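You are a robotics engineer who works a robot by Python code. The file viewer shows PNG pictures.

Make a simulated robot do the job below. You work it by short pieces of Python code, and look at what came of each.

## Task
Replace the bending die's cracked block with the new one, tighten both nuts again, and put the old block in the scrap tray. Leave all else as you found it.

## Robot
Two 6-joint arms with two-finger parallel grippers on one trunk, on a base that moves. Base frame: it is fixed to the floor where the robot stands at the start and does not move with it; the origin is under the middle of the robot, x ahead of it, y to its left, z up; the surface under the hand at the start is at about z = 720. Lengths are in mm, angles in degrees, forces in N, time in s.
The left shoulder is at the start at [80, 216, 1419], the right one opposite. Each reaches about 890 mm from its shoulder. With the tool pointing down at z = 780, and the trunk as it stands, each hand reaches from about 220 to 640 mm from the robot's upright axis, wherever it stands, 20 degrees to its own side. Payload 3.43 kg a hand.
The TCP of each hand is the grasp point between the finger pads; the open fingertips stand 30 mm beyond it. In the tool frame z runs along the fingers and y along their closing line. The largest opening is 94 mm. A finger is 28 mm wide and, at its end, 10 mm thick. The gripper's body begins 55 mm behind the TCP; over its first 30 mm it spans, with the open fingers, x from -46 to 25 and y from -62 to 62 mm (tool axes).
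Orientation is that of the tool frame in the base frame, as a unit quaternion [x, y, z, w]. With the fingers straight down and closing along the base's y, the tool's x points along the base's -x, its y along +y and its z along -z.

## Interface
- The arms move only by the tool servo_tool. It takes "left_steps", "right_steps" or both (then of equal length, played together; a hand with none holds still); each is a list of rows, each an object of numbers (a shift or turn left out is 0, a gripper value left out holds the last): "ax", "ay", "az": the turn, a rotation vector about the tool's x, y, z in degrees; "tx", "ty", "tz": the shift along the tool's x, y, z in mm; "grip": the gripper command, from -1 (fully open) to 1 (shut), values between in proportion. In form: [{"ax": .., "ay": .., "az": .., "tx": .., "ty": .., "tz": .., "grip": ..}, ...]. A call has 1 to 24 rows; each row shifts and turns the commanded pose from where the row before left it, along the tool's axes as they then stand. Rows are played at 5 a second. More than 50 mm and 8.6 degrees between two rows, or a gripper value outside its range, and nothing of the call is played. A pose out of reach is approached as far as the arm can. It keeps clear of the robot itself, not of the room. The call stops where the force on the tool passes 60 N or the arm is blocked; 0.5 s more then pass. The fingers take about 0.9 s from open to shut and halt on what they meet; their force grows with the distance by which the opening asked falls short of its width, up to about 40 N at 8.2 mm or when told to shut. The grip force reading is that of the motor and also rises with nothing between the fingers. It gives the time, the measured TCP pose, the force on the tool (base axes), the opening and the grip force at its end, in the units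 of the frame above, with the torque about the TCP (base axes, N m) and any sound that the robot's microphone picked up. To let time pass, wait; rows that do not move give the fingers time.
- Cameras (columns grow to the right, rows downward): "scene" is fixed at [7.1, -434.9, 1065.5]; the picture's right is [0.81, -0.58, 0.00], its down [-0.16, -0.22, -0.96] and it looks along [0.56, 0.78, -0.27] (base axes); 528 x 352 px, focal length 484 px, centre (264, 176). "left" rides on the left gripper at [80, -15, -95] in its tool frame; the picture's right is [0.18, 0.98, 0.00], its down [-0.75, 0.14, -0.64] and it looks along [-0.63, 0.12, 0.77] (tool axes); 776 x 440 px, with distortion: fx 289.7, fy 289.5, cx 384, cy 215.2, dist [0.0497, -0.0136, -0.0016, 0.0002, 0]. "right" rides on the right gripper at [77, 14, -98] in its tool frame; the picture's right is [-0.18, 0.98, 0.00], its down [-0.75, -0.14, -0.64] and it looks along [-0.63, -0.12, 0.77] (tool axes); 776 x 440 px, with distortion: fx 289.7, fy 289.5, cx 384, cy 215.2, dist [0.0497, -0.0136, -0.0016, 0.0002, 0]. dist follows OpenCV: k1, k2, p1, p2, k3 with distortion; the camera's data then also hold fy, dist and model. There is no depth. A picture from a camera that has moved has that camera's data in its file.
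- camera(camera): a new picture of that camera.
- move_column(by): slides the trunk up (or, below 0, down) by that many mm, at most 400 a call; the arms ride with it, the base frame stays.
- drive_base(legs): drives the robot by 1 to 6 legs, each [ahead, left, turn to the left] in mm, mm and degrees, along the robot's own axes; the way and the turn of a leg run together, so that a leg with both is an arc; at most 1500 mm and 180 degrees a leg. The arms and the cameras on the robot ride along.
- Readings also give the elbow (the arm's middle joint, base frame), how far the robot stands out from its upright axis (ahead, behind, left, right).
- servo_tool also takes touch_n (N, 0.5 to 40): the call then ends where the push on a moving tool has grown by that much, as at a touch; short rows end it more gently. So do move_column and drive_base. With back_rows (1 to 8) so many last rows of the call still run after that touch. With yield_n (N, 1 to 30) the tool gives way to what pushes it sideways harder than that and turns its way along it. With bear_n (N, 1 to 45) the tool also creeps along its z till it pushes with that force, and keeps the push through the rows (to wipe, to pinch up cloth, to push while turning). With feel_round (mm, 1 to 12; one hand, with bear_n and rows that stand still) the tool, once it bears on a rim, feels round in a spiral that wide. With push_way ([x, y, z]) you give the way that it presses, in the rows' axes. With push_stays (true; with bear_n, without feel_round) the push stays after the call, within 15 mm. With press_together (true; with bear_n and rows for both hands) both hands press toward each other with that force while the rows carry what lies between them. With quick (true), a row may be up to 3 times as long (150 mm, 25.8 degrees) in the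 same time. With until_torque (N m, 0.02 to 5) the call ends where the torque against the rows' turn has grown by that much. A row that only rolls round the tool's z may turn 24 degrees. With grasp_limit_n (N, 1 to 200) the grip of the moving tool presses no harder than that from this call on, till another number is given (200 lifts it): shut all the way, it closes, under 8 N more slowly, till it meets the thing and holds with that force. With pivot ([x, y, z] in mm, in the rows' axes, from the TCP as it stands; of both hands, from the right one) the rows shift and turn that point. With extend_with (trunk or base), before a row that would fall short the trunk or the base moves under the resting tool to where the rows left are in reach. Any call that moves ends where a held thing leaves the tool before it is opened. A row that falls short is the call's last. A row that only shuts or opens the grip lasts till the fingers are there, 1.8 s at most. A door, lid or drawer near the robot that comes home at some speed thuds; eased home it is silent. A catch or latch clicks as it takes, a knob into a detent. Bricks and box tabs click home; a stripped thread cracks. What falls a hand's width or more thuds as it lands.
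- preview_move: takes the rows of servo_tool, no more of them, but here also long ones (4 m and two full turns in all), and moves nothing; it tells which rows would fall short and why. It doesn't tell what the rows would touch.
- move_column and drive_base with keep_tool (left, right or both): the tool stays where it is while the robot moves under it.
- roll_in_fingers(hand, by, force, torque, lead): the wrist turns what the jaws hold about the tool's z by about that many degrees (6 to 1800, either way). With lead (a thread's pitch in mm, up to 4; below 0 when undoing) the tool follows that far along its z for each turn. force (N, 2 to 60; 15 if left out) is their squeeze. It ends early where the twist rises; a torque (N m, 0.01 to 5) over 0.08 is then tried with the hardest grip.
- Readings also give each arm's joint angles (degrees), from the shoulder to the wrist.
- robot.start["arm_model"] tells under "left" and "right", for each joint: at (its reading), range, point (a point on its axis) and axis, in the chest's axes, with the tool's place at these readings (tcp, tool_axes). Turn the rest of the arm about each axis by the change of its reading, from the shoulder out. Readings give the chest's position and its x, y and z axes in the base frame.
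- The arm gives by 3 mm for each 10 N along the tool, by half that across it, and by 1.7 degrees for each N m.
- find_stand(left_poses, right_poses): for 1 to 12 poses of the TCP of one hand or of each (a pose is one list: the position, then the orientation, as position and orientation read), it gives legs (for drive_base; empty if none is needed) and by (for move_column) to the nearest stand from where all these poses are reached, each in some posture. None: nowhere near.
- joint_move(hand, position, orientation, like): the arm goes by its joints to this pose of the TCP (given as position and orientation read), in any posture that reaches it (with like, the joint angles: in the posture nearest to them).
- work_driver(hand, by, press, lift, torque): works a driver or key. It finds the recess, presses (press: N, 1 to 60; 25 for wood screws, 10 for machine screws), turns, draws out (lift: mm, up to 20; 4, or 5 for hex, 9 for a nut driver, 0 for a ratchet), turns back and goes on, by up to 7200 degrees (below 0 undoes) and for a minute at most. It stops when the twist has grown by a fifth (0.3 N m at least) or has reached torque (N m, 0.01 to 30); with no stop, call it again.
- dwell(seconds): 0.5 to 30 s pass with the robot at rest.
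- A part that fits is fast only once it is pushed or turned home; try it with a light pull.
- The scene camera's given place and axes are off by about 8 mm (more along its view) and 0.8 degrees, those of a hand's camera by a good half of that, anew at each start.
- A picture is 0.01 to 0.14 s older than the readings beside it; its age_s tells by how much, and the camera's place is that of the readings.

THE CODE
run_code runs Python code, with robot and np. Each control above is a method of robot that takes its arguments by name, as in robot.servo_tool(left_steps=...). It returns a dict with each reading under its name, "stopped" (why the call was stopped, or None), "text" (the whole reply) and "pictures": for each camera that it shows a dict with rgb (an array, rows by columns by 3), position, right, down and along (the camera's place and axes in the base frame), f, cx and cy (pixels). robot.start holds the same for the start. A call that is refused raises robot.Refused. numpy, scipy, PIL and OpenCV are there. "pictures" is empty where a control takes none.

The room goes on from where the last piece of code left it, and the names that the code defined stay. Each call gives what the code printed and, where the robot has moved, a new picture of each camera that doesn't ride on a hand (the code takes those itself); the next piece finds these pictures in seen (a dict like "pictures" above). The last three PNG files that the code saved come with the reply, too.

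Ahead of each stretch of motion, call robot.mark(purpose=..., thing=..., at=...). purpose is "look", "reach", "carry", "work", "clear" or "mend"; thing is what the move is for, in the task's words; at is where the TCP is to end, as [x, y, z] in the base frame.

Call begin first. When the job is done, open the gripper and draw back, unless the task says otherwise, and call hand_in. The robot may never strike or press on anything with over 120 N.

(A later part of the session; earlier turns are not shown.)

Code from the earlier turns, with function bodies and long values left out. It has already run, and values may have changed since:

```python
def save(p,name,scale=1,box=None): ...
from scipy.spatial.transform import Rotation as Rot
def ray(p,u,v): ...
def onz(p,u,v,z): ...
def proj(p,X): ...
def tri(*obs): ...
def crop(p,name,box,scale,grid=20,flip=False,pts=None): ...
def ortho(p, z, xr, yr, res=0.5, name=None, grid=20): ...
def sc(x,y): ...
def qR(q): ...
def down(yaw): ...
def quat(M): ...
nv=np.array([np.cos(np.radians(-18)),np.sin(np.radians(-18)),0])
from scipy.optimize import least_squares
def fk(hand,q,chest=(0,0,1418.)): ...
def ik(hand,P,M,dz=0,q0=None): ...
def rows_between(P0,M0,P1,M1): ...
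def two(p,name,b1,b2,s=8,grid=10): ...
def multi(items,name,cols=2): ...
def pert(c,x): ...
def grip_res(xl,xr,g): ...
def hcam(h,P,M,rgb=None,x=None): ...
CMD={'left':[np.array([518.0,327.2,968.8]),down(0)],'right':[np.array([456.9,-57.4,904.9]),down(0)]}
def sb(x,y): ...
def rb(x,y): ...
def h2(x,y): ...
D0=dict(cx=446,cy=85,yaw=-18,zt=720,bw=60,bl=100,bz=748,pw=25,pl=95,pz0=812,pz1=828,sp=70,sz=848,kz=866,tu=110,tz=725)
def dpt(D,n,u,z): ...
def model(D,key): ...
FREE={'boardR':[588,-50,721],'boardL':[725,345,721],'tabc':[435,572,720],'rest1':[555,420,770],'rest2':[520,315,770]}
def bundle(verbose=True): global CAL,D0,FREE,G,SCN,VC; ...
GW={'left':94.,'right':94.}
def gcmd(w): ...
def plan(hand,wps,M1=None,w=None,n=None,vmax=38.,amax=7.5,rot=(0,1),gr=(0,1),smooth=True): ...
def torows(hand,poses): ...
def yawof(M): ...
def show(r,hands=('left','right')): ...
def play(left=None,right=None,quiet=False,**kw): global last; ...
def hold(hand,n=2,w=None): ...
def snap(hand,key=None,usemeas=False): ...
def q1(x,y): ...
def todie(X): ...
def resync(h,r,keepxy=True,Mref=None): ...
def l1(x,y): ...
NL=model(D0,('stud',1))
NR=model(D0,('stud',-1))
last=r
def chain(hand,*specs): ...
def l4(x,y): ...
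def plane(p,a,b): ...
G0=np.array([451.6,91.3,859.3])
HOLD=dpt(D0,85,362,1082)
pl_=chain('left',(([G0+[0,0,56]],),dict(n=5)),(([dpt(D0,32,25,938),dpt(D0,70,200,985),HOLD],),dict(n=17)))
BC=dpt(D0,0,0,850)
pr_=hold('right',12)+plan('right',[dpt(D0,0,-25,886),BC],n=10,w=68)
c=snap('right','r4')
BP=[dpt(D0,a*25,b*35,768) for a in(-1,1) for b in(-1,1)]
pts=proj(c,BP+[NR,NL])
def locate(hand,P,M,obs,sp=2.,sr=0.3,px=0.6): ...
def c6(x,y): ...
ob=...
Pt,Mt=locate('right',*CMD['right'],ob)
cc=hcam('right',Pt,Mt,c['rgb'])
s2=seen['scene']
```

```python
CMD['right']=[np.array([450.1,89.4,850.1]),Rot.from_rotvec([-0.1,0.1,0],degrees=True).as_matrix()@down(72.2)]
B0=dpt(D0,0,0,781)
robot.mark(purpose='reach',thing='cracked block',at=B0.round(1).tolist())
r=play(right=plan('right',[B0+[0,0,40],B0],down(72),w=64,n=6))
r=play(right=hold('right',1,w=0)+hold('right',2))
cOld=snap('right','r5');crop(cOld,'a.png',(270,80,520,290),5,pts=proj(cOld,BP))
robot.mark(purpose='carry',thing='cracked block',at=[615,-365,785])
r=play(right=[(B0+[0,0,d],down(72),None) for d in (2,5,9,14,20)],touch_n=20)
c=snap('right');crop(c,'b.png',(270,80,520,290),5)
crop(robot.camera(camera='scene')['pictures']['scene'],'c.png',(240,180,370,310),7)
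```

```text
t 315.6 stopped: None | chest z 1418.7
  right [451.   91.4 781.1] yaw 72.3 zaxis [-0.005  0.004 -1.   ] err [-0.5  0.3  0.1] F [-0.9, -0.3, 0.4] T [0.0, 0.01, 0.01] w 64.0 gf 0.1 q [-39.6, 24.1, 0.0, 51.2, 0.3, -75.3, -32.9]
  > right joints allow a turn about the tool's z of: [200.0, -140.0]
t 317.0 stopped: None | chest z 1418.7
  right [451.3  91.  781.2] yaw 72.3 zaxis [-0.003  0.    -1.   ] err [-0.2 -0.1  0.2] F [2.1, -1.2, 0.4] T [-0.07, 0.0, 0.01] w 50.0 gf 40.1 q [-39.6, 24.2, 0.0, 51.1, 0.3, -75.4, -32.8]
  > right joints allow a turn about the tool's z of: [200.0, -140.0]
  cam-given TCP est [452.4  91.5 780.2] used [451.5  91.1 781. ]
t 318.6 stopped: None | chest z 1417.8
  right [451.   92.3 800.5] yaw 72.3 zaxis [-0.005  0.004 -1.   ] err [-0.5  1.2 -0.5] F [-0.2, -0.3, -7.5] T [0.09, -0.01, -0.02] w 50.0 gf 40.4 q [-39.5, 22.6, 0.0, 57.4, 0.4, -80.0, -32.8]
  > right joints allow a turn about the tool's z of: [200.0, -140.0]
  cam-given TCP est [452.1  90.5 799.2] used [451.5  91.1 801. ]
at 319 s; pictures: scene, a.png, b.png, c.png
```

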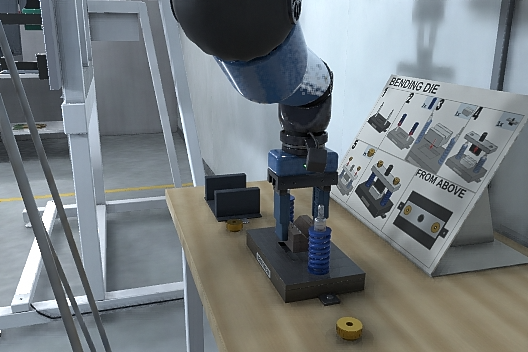

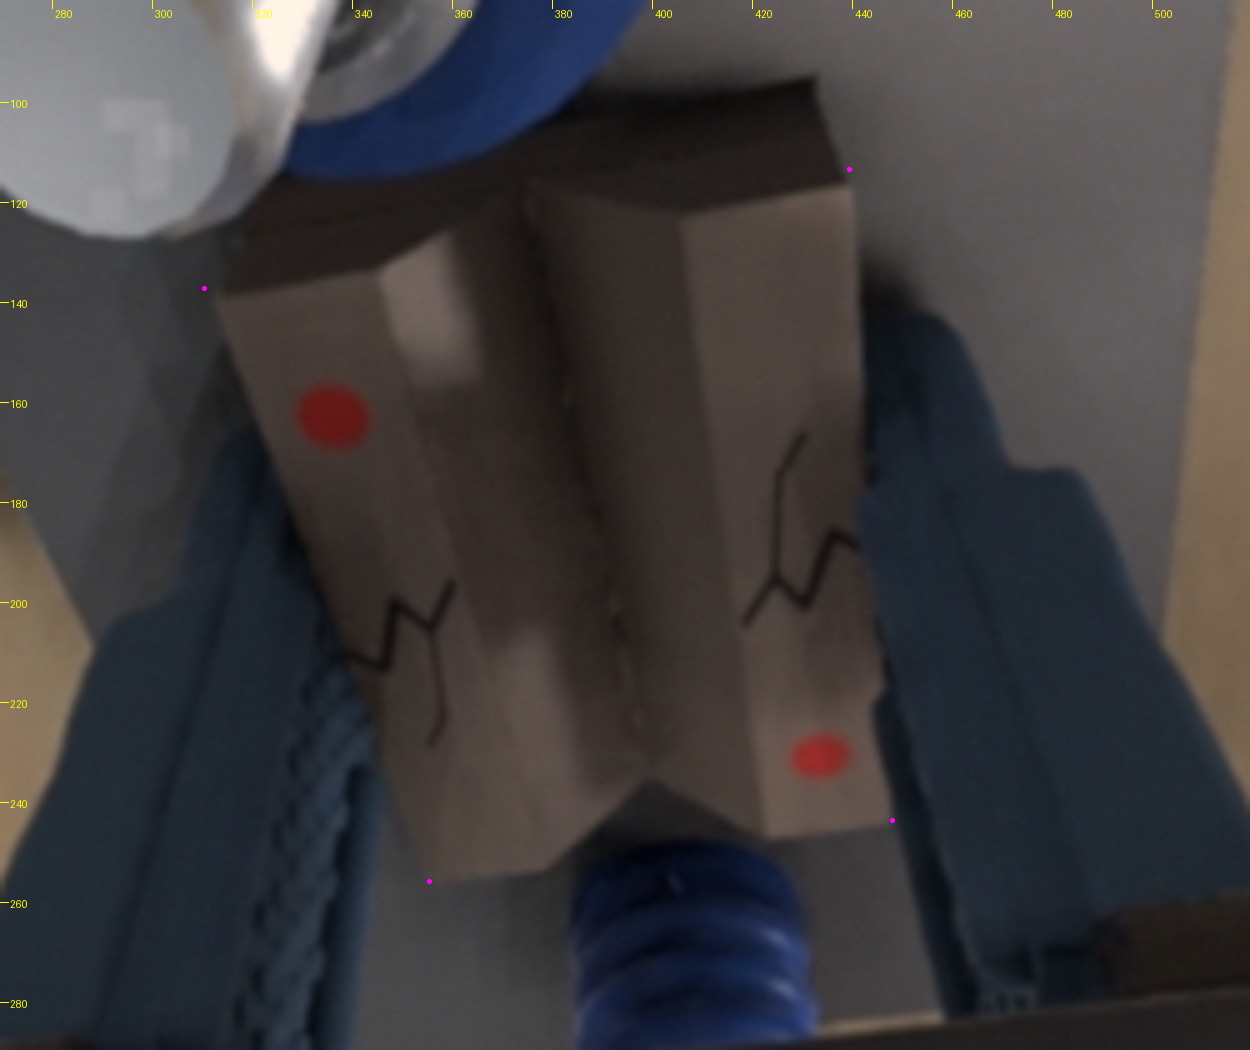

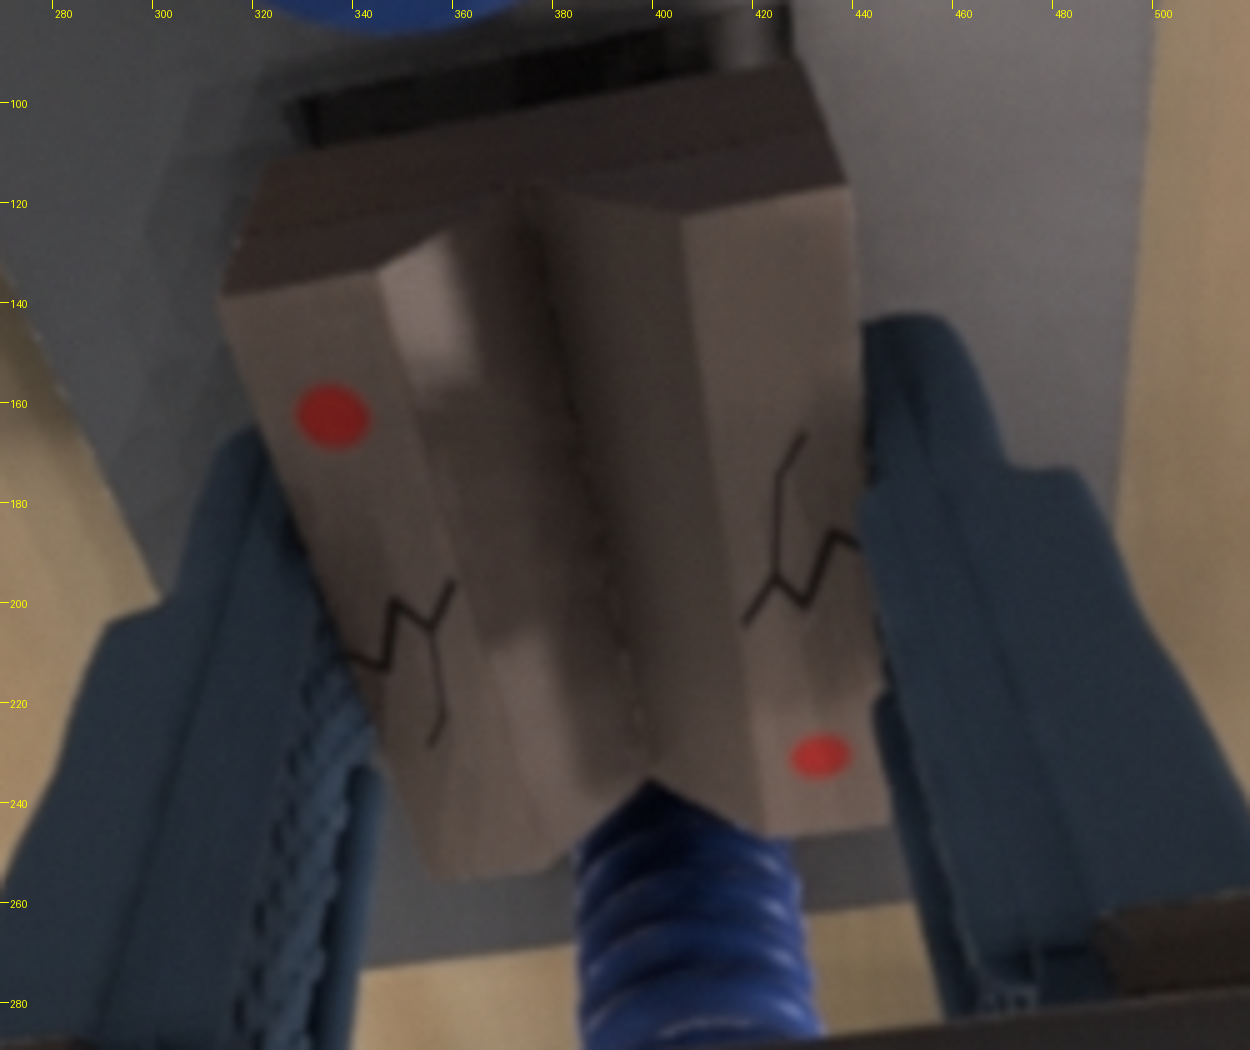

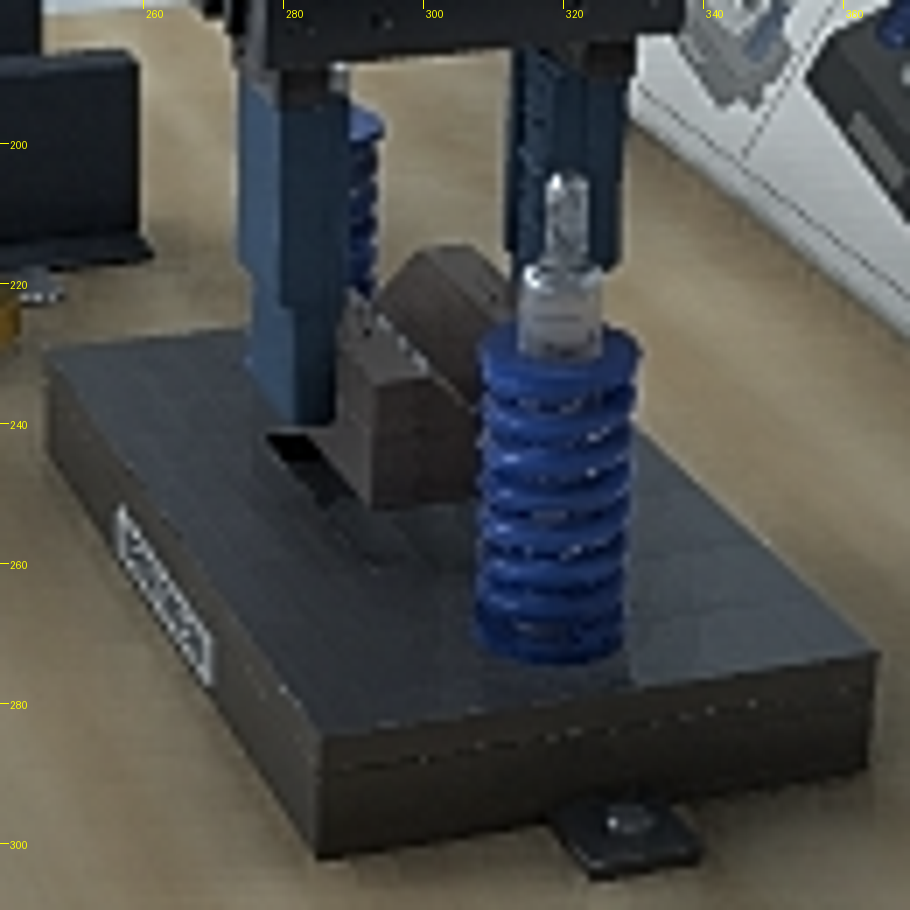

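```python
c0=VC['r0'];c1=VC['r1']
print('base FR',tri((c0,*h2(160,393)),(c1,*h2(296,588))),'base FL',tri((c0,*h2(458,412)),(c1,*h2(500,557))))
print('label',tri((c0,*h2(214,428)),(c1,*h2(325,611))),tri((c0,*h2(352,437)),(c1,*h2(418,597))))
for z in (752,760,768):
    print(z,[onz(c0,*h2(*p),z).round() for p in((105,437),(435,457),(225,575))])
print([onz(c0,*h2(*p),719).round() for p in((160,393),(458,412))],onz(c0,*h2(260,537),722).round())
def fl(x,y): return (420-x/4-.5,330-y/4-.5)
print('new block',[onz(c0,*fl(*p),749).round() for p in((362,216),(398,116),(445,114),(498,124),(418,225))],onz(c0,*fl(352,278),719).round())
ortho(c0,749,(480,780),(-500,-130),0.35,'a.png')
```

```text
base FR (array([ 519.4, -435.1,  713.8]), [1.0, 1.0]) base FL (array([ 561.4, -271. ,  718.6]), [1.3, 1.3])
label (array([ 526.8, -381. ,  747.4]), [0.5, 0.5]) (array([ 545.7, -313. ,  748.1]), [0.5, 0.5])
752 [array([ 520., -435.,  752.]), array([ 566., -274.,  752.]), array([ 639., -468.,  752.])]
760 [array([ 515., -423.,  760.]), array([ 560., -266.,  760.]), array([ 630., -455.,  760.])]
768 [array([ 510., -410.,  768.]), array([ 554., -259.,  768.]), array([ 622., -441.,  768.])]
[array([ 516., -428.,  719.]), array([ 560., -271.,  719.])] [ 637. -463.  722.]
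new block [array([ 677., -178.,  749.]), array([ 731., -209.,  749.]), array([ 729., -226.,  749.]), array([ 719., -243.,  749.]), array([ 669., -195.,  749.])] [ 680. -179.  719.]
at 319 s; pictures: a.png
```

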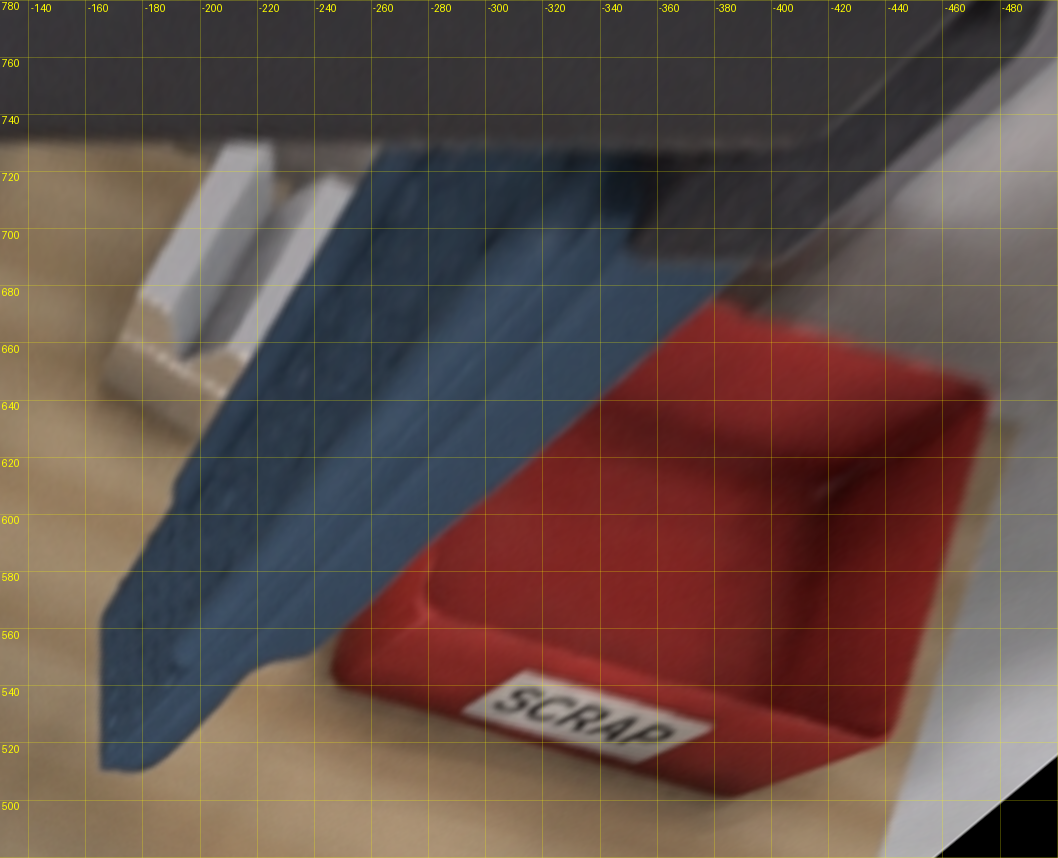

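```python
TR=np.array([602,-370,1005.])
robot.mark(purpose='carry',thing='cracked block',at=[602,-370,765])
p=plan('right',[B0+[0,0,135],dpt(D0,15,-150,950),TR],down(-20),n=23,rot=(0.22,1))
for q in p[::2]: print(todie(q[0]),round(yawof(q[1])),ik('right',q[0],q[1])[0][5])
print(max(np.linalg.norm([x['tx'],x['ty'],x['tz']]) for x in torows('right',p)),max(abs(x['az']) for x in torows('right',p)))
print(robot.preview_move(right_steps=torows('right',p))['text'])
```

```text
[  0.    0.  804.1] 72 -80.4
[  0.    0.  829.2] 72 -85.7
[  0.    0.  879.4] 72 -95.3
[  4.3 -43.4 925.8] 69 -106.0
[  11.3 -113.5  941.7] 60 -111.4
[  42.9 -175.   955.7] 47 -114.6
[  96.1 -222.6  966.5] 33 -115.7
[ 149.2 -270.2  977.3] 19 -115.8
[ 202.3 -317.8  988.1] 6 -114.7
[ 248.4 -359.1  997.5] -8 -112.5
[ 276.1 -383.9 1003.1] -17 -110.5
[ 285.3 -392.2 1005. ] -20 -109.6
36.07449684445835 6.837606837606852
right hand would fall short: row 14 (row 14: joint 5 at its end (1 is at the shoulder); short by 24.0 mm and 5.0 degrees; another posture of the arm reaches the last pose; with extend_with the robot looks for a place from which the rows are in reach)
at 319 s; pictures: scene
```

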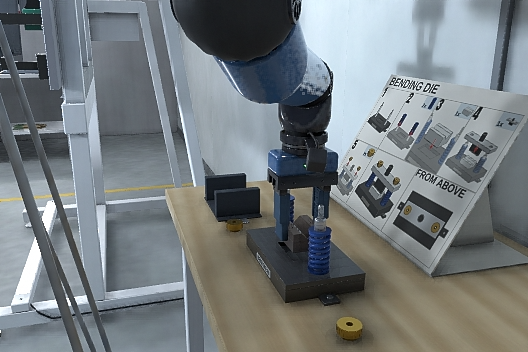

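```python
p=plan('right',[B0+[0,0,130],dpt(D0,40,-170,925),dpt(D0,170,-290,950),TR],down(-20),n=23,rot=(0.22,1))
print([ik('right',q[0],q[1])[0][5] for q in p[::2]]);print([todie(q[0]).tolist() for q in p[4:9]])
t=robot.preview_move(right_steps=torows('right',p))['text'];print(t)
if t.startswith('every row'):
    r=play(right=p)
    c=snap('right','r6');save(c,'a.png',2)
    ortho(c,749,(480,800),(-500,-130),0.35,'b.png')
```

```text
[np.float64(-80.4), np.float64(-85.6), np.float64(-95.0), np.float64(-104.1), np.float64(-107.4), np.float64(-109.5), np.float64(-110.4), np.float64(-110.6), np.float64(-111.1), np.float64(-110.9), np.float64(-110.0), np.float64(-109.6)]
[[0.0, 0.0, 878.1], [3.5, -15.0, 906.8], [11.3, -47.9, 914.9], [19.4, -82.4, 917.8], [27.5, -116.8, 920.6]]
every row is in reach
t 324.2 stopped: None | chest z 1418.6
  right [ 602.  -369.  1002.7] yaw -19.7 zaxis [ 0.  0. -1.] err [ 0.   1.  -2.3] F [-0.4, -0.8, -7.7] T [0.02, -0.01, -0.01] w 50.0 gf 39.7 q [16.4, 33.5, 0.0, 76.3, 0.0, -109.8, 3.3]
  > right joints allow a turn about the tool's z of: [160.0, -170.0]
  cam-given TCP est [ 603.1 -369.8 1002.6] used [ 602. -370. 1005.]
at 324 s; pictures: scene, a.png, b.png
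```

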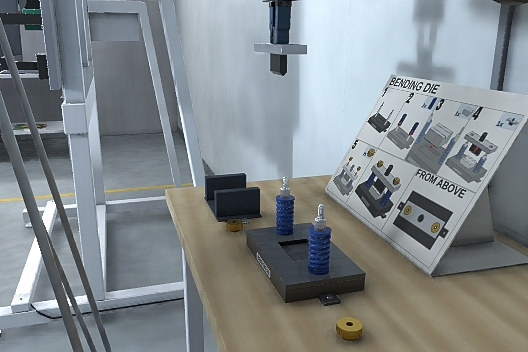

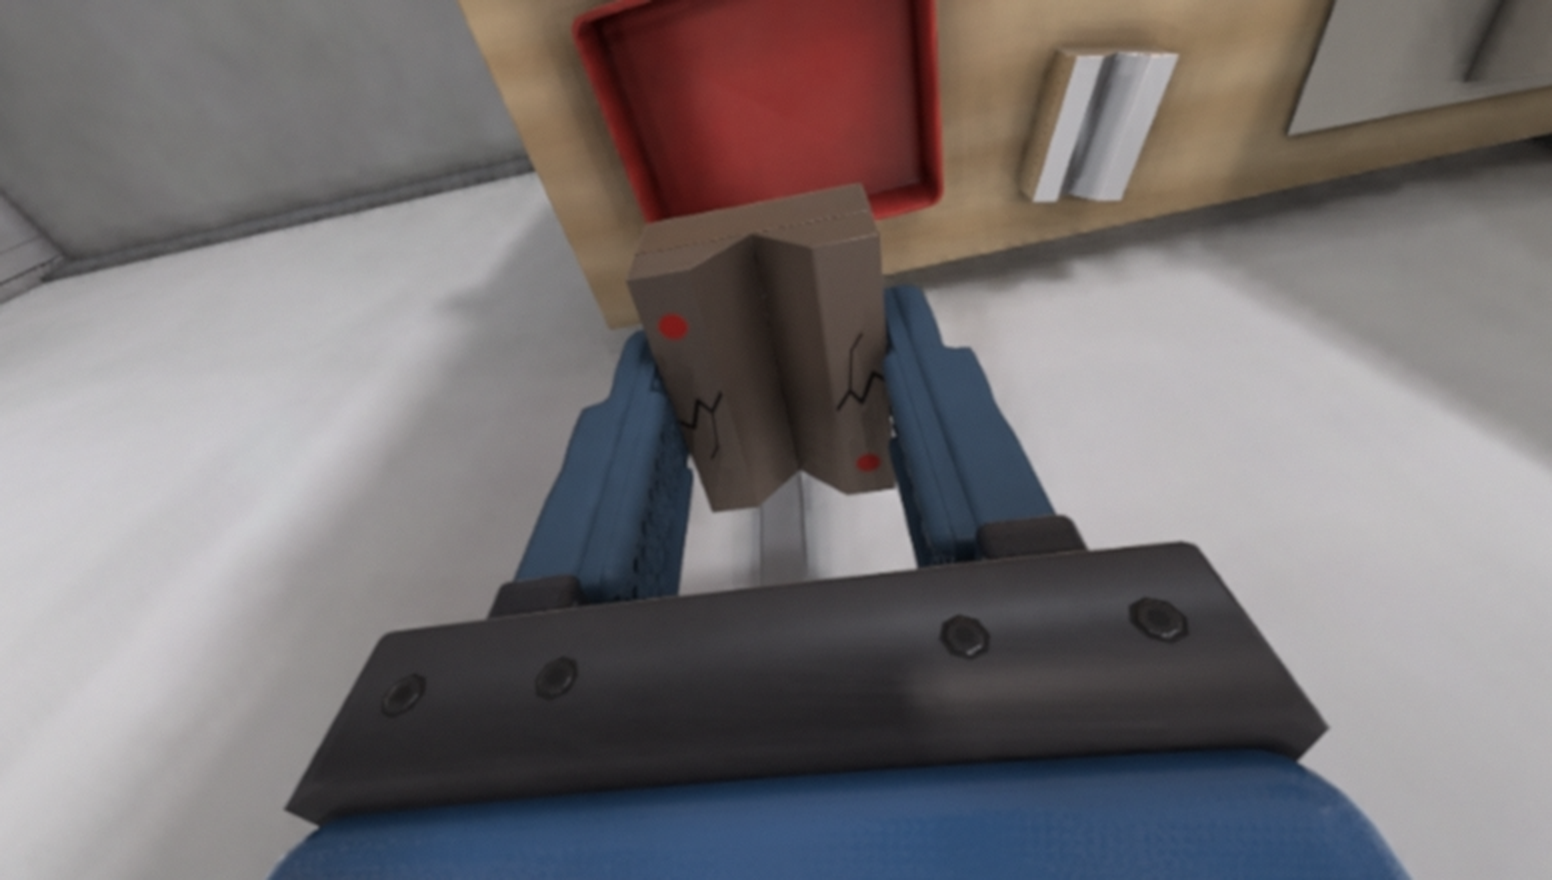

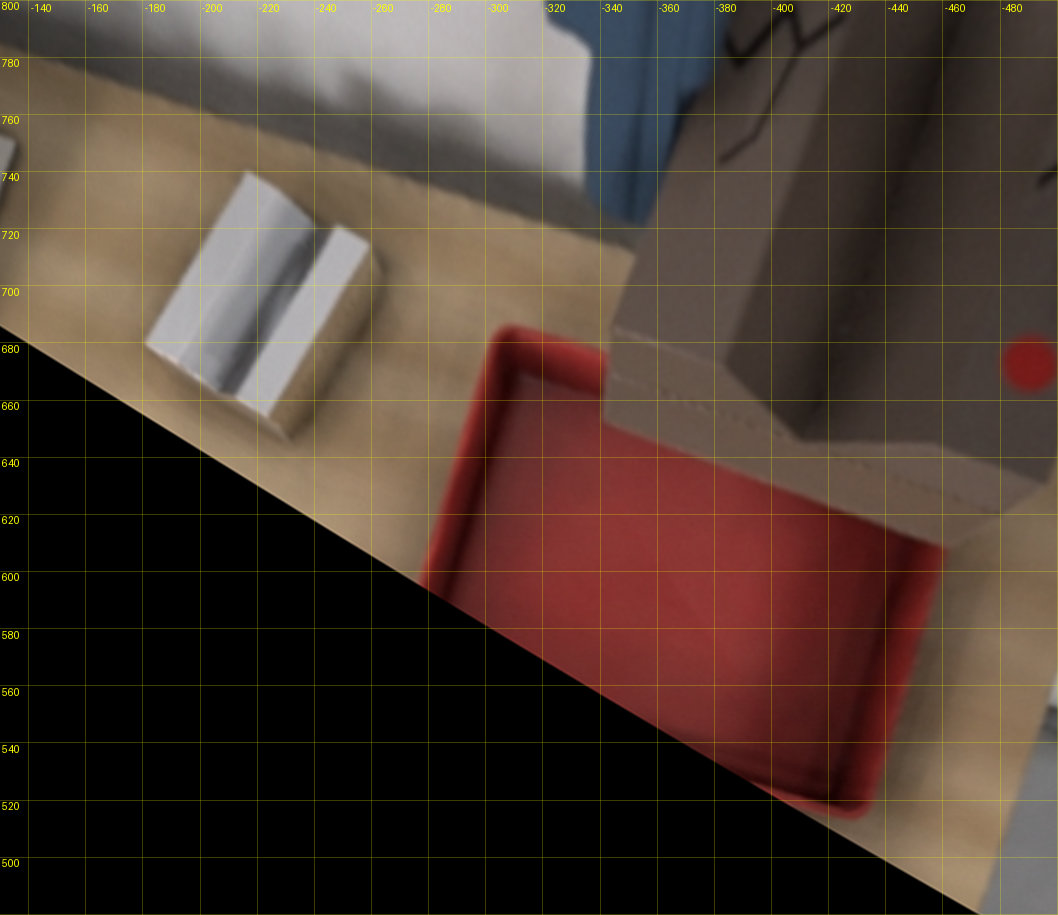

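```python
c6_=hcam('right',np.array([602.3,-369.5,1002.8]),down(-19.8),c['rgb'])
crop(c6_,'a.png',(495,10,605,115),10,grid=10)
nb=[onz(c6_,*h2(*p),749) for p in((1178,53),(1078,55),(1119,200),(1033,201))];print(np.round(nb,1),np.mean(nb,0))
print(tri((c6_,*h2(1178,53)),(c0,*fl(362,216))))
print('wall n',[onz(c6_,*h2(*p),0)@nv for p in((65,262),(528,158))],'table back',onz(c6_,*h2(1200,222),719)@nv)
print('tray',tri((c6_,*h2(575,25)),(c0,*h2(105,437))))
s3=seen['scene'];crop(s3,'b.png',(245,190,365,300),9,grid=10)
Hm=HOLD+[0,0,-1];crop(s3,'c.png',(230,0,330,100),8,grid=10,pts=proj(SCN,[Hm-[0,0,d] for d in(34,51,90,100,110)]))
for dz in(-190,-200,-210,-220): print(dz,ik('right',[697,-219,762],down(-30),dz),ik('right',[650,-290,830],down(-30),dz)[0][5],ik('right',[602,-370,805],down(-20),dz)[0][5])
```

```text
[[ 677.7 -180.9  749. ]
 [ 652.8 -222.9  749. ]
 [ 738.  -216.9  749. ]
 [ 712.9 -259.   749. ]] [ 695.35153563 -219.92784484  749.        ]
(array([ 679.3, -179.3,  746.5]), [0.7, 0.7])
wall n [np.float64(807.3758318619125), np.float64(812.2997798656615)] table back 809.467088276353
tray (array([ 516.3, -427.3,  757.2]), [0.3, 0.3])
-190 (array([  0.3,  50.4,   0. ,  35.5,  -0. , -86. ,  29.7]), 0.0, array([ 383., -217., 1026.])) -107.6 -108.1
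-200 (array([  0.3,  49.8,   0. ,  38.6,  -0. , -88.4,  29.7]), 0.0, array([ 381., -217., 1013.])) -109.1 -109.6
-210 (array([  0.3,  49.4,   0. ,  41.2,  -0. , -90.6,  29.7]), 0.0, array([ 379., -217., 1001.])) -110.6 -111.2
-220 (array([  0.3,  49.1,   0. ,  43.5,  -0. , -92.7,  29.7]), 0.0, array([ 378., -217.,  989.])) -112.0 -112.7
at 324 s; pictures: a.png, b.png, c.png
```

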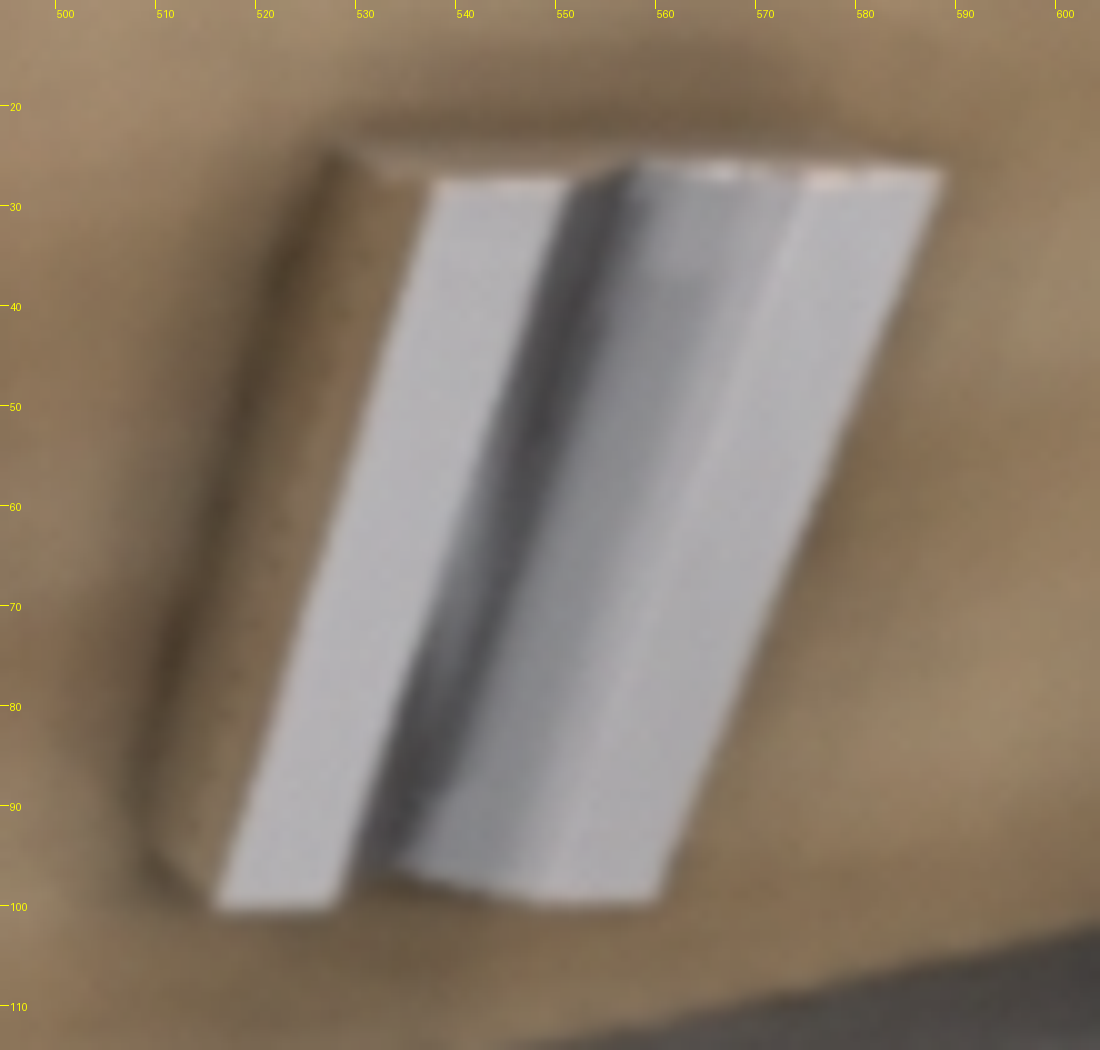

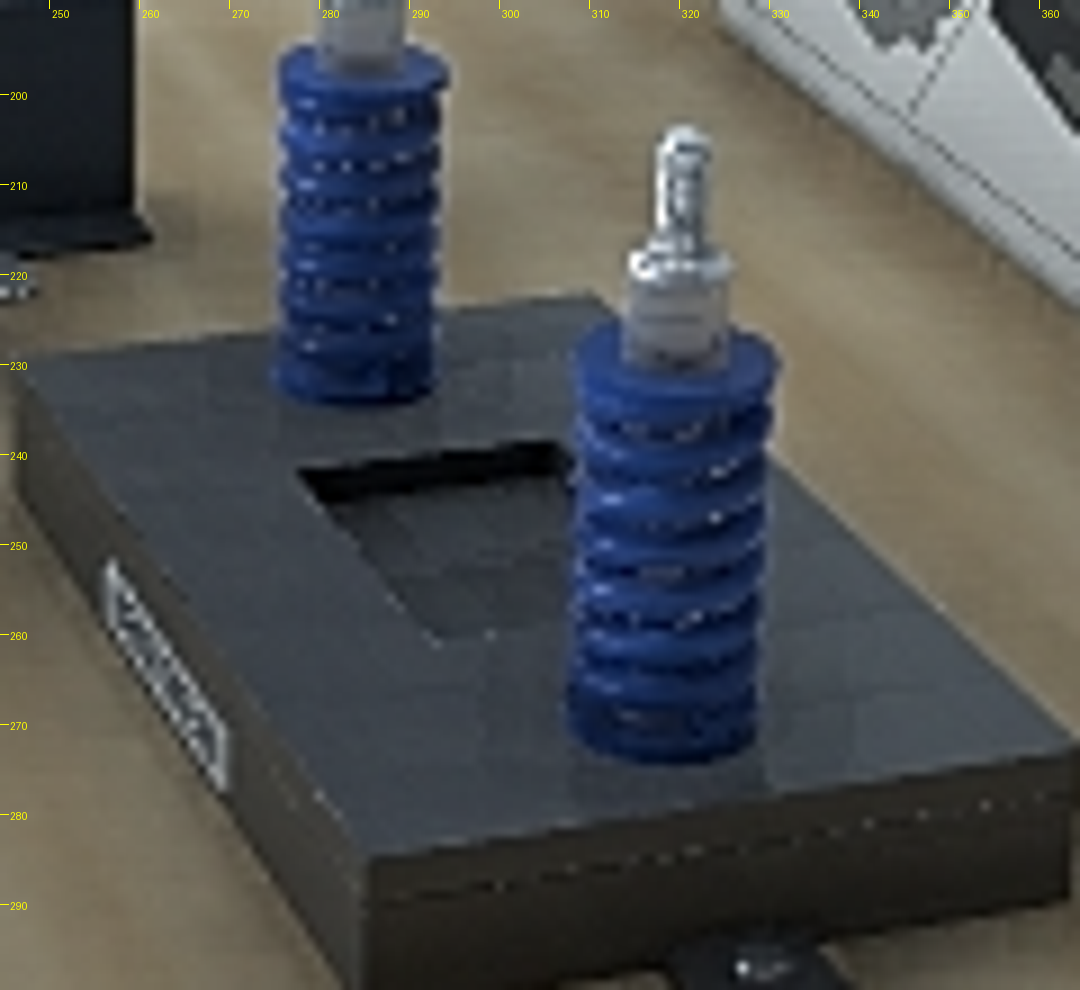

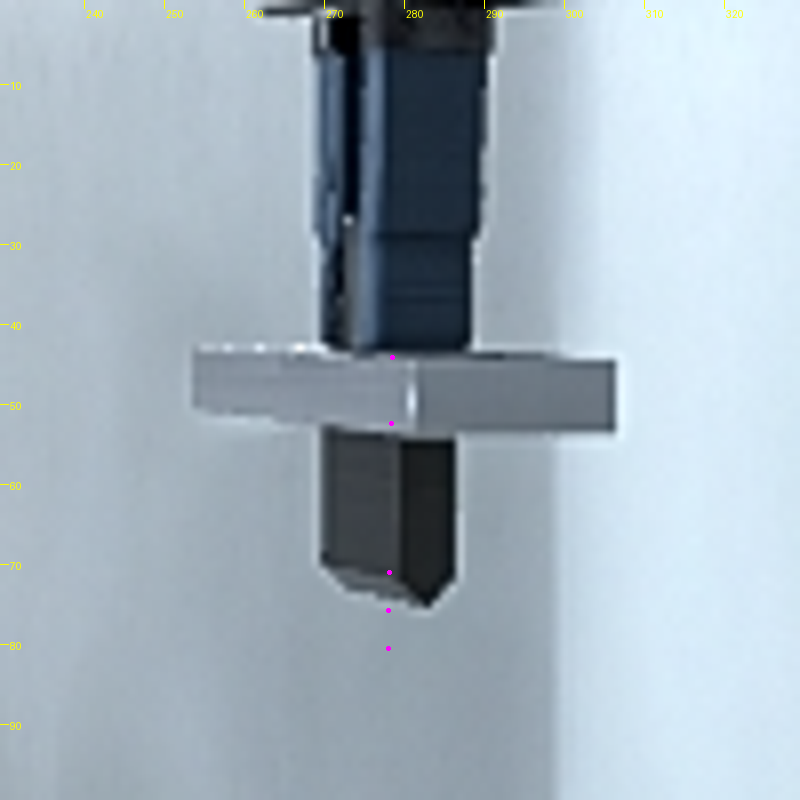

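```python
def column(by,**kw):
    global last
    z0=last['chest position'][2]
    r=robot.move_column(by=by,**kw);last=r
    for h in CMD: CMD[h][0]=CMD[h][0]+[0,0,by]
    show(r);return r
robot.mark(purpose='carry',thing='cracked block',at=[602,-370,765])
r=column(-205)
c=snap('right');save(c,'a.png',2)
cl_=snap('left');crop(cl_,'b.png',(130,30,650,260),2)
```

```text
t 327.3 stopped: None | chest z 1214.0
  left [644.2 408.4 876.1] yaw -17.9 zaxis [-0.01   0.002 -1.   ] err [ 0.2 -0.8 -0.9] F [-0.1, -0.4, -8.6] T [-0.02, -0.03, 0.0] w 24.7 gf 40.0 q [18.8, 46.7, 0.0, 66.4, -0.3, -113.4, -36.9]
  right [ 602.4 -368.8  798.8] yaw -19.7 zaxis [ 0.  0. -1.] err [ 0.4  1.2 -1.2] F [-0.1, 0.9, -7.1] T [0.01, 0.0, -0.04] w 50.0 gf 39.8 q [16.4, 33.6, 0.0, 76.2, 0.0, -109.7, 3.3]
  cam-given TCP est [ 602.7 -370.4  798.5] used [ 602. -370.  800.]
  cam-given TCP est [643.2 408.5 876.6] used [644.  409.2 877. ]
at 327 s; pictures: scene, a.png, b.png
```

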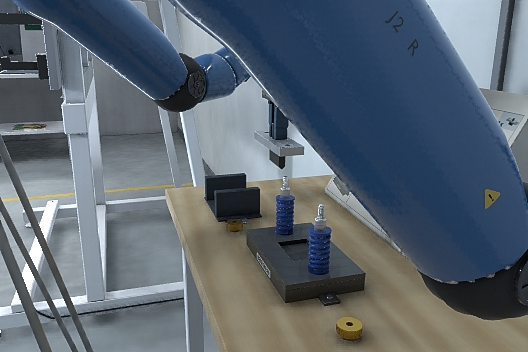

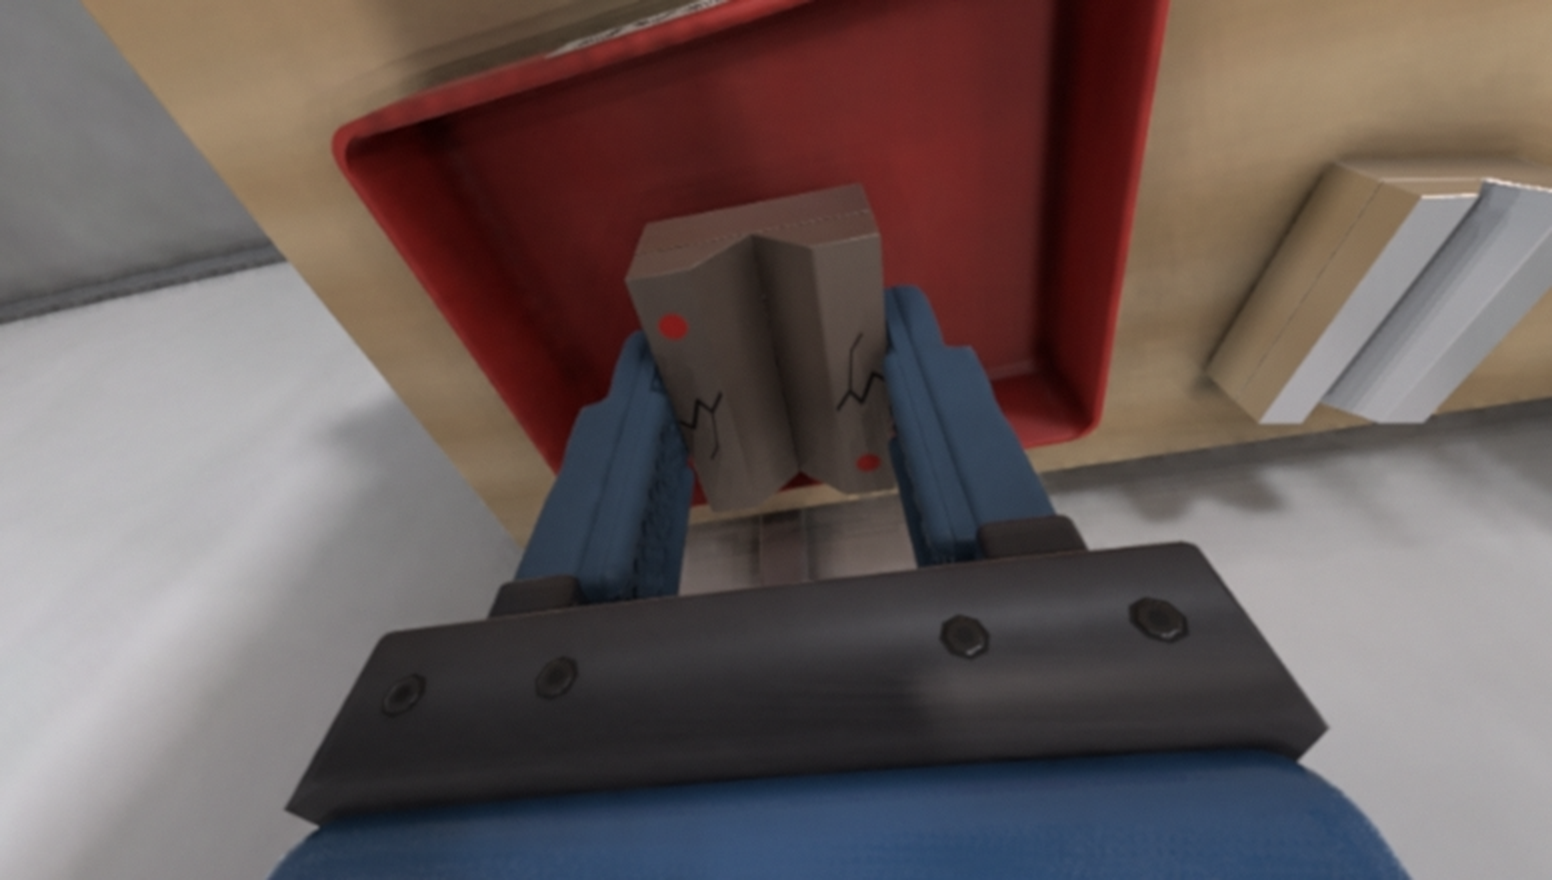

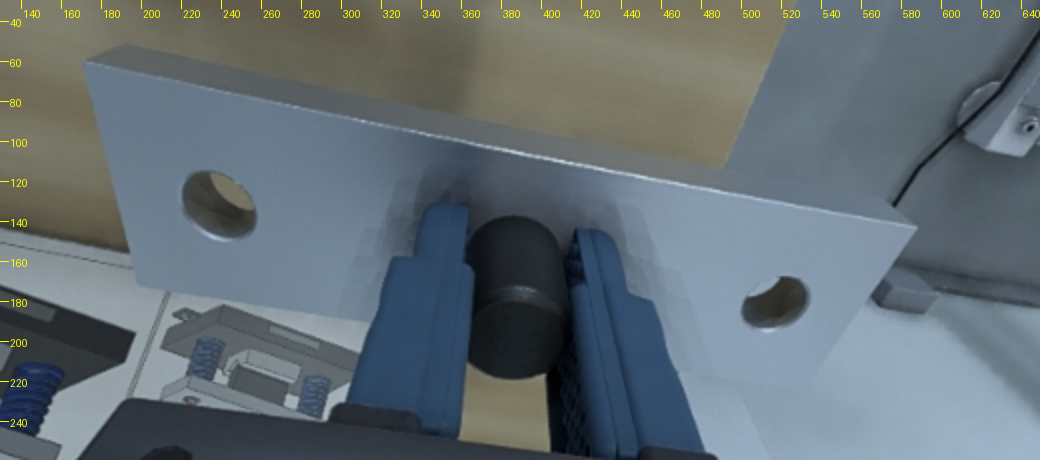

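```python
c7=hcam('right',np.array([602.4,-369.6,798.6]),down(-19.8),c['rgb'])
print([tri((c7,*h2(*a)),(c6_,495+b[0]/10-.5,10+b[1]/10-.5)) for a,b in(((1422,196),(436,180)),((1258,422),(214,909)),((1421,422),(660,902)))])
print([onz(c7,*h2(*a),719).round(1) for a in((1340,163),(1208,374))])
P=CMD['right'][0].copy();M=CMD['right'][1]
r=play(right=[(P-[0,0,d],M,None) for d in (5,10,15,20,25,28,31,33,35,37,39,41,43,45)],touch_n=5)
```

```text
[(array([ 653.9, -223. ,  747.2]), [0.3, 0.3]), (array([ 714.7, -258.4,  746.3]), [0.2, 0.2]), (array([ 741.6, -214.4,  745.1]), [0.3, 0.3])]
[array([ 655.5, -221.9,  719. ]), array([ 715. , -258.2,  719. ])]
t 330.0 stopped: stopped in row 11 (right hand): the force on the tool changed by as much as was asked; the commanded pose now lies on the row's line, as far along as the tool got | chest z 1214.0
  right [ 600.7 -367.   765. ] yaw -19.7 zaxis [ 0.  0. -1.] err [0. 0. 0.] F [-0.7, -0.5, -5.7] T [0.06, -0.03, 0.01] w 50.0 gf 39.7 q [16.3, 32.4, 0.0, 72.1, 0.1, -104.4, 3.4]
  > right joints allow a turn about the tool's z of: [160.0, -170.0]
  > stopped in row 11 (right hand): the force on the tool changed by as much as was asked; the commanded pose now lies on the row's line, as far along as the tool got
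at 330 s; pictures: scene
```

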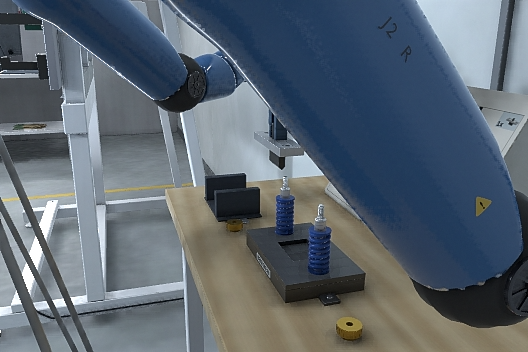

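```python
CMD['right']=[np.array([601.5,-368.5,766.2]),down(-19.8)];GW['right']=50
robot.mark(purpose='clear',thing='cracked block',at=[602,-369,805])
P=CMD['right'][0].copy();M=CMD['right'][1]
r=play(right=[(P-[0,0,1.5],M,None),(P-[0,0,1.5],M,66),(P-[0,0,1.5],M,None),(P-[0,0,1.5],M,None)],quiet=True)
print(r['right_gripper_width'],r['right_force'],r['stopped'])
NB=np.array([697,-219,760.3])
robot.mark(purpose='reach',thing='new block',at=NB.tolist())
p=plan('right',[[601.5,-368.5,815],[680,-240,815],[697,-219,792]],down(-30.4),w=70,n=11,rot=(0.25,1),gr=(0.3,0.8))
print([q[0].round().tolist() for q in p])
t=robot.preview_move(right_steps=torows('right',p))['text'];print(t)
if t.startswith('every row'):
    r=play(right=p)
    c=snap('right');save(c,'a.png',2)
    def blkpts(C,yaw,z): 
        a=np.radians(yaw);return [np.array([C[0]+i*35*np.cos(a)-j*25*np.sin(a),C[1]+i*35*np.sin(a)+j*25*np.cos(a),z]) for i in(-1,1) for j in(-1,1)]
    crop(c,'b.png',(270,70,520,280),5,pts=proj(c,blkpts(NB,-30.4,747)))
```

```text
65.8 [-0.2, -0.2, 0.4] None
[[602.0, -368.0, 770.0], [602.0, -368.0, 785.0], [604.0, -364.0, 808.0], [617.0, -342.0, 815.0], [632.0, -319.0, 815.0], [646.0, -296.0, 815.0], [660.0, -272.0, 815.0], [675.0, -249.0, 815.0], [687.0, -231.0, 805.0], [695.0, -222.0, 795.0], [697.0, -219.0, 792.0]]
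every row is in reach
t 334.4 stopped: None | chest z 1214.5
  right [ 699.6 -219.1  791.5] yaw -30.3 zaxis [ 0.002  0.006 -1.   ] err [ 2.6 -0.1 -0.5] F [-0.1, 0.2, -0.6] T [0.02, 0.0, -0.01] w 70.0 gf 0.0 q [0.5, 48.9, 0.0, 46.6, 0.4, -95.4, 29.8]
  > right joints allow a turn about the tool's z of: [140.0, -200.0]
  cam-given TCP est [ 699.2 -220.3  790.5] used [ 697. -219.  792.]
at 334 s; pictures: scene, a.png, b.png
```

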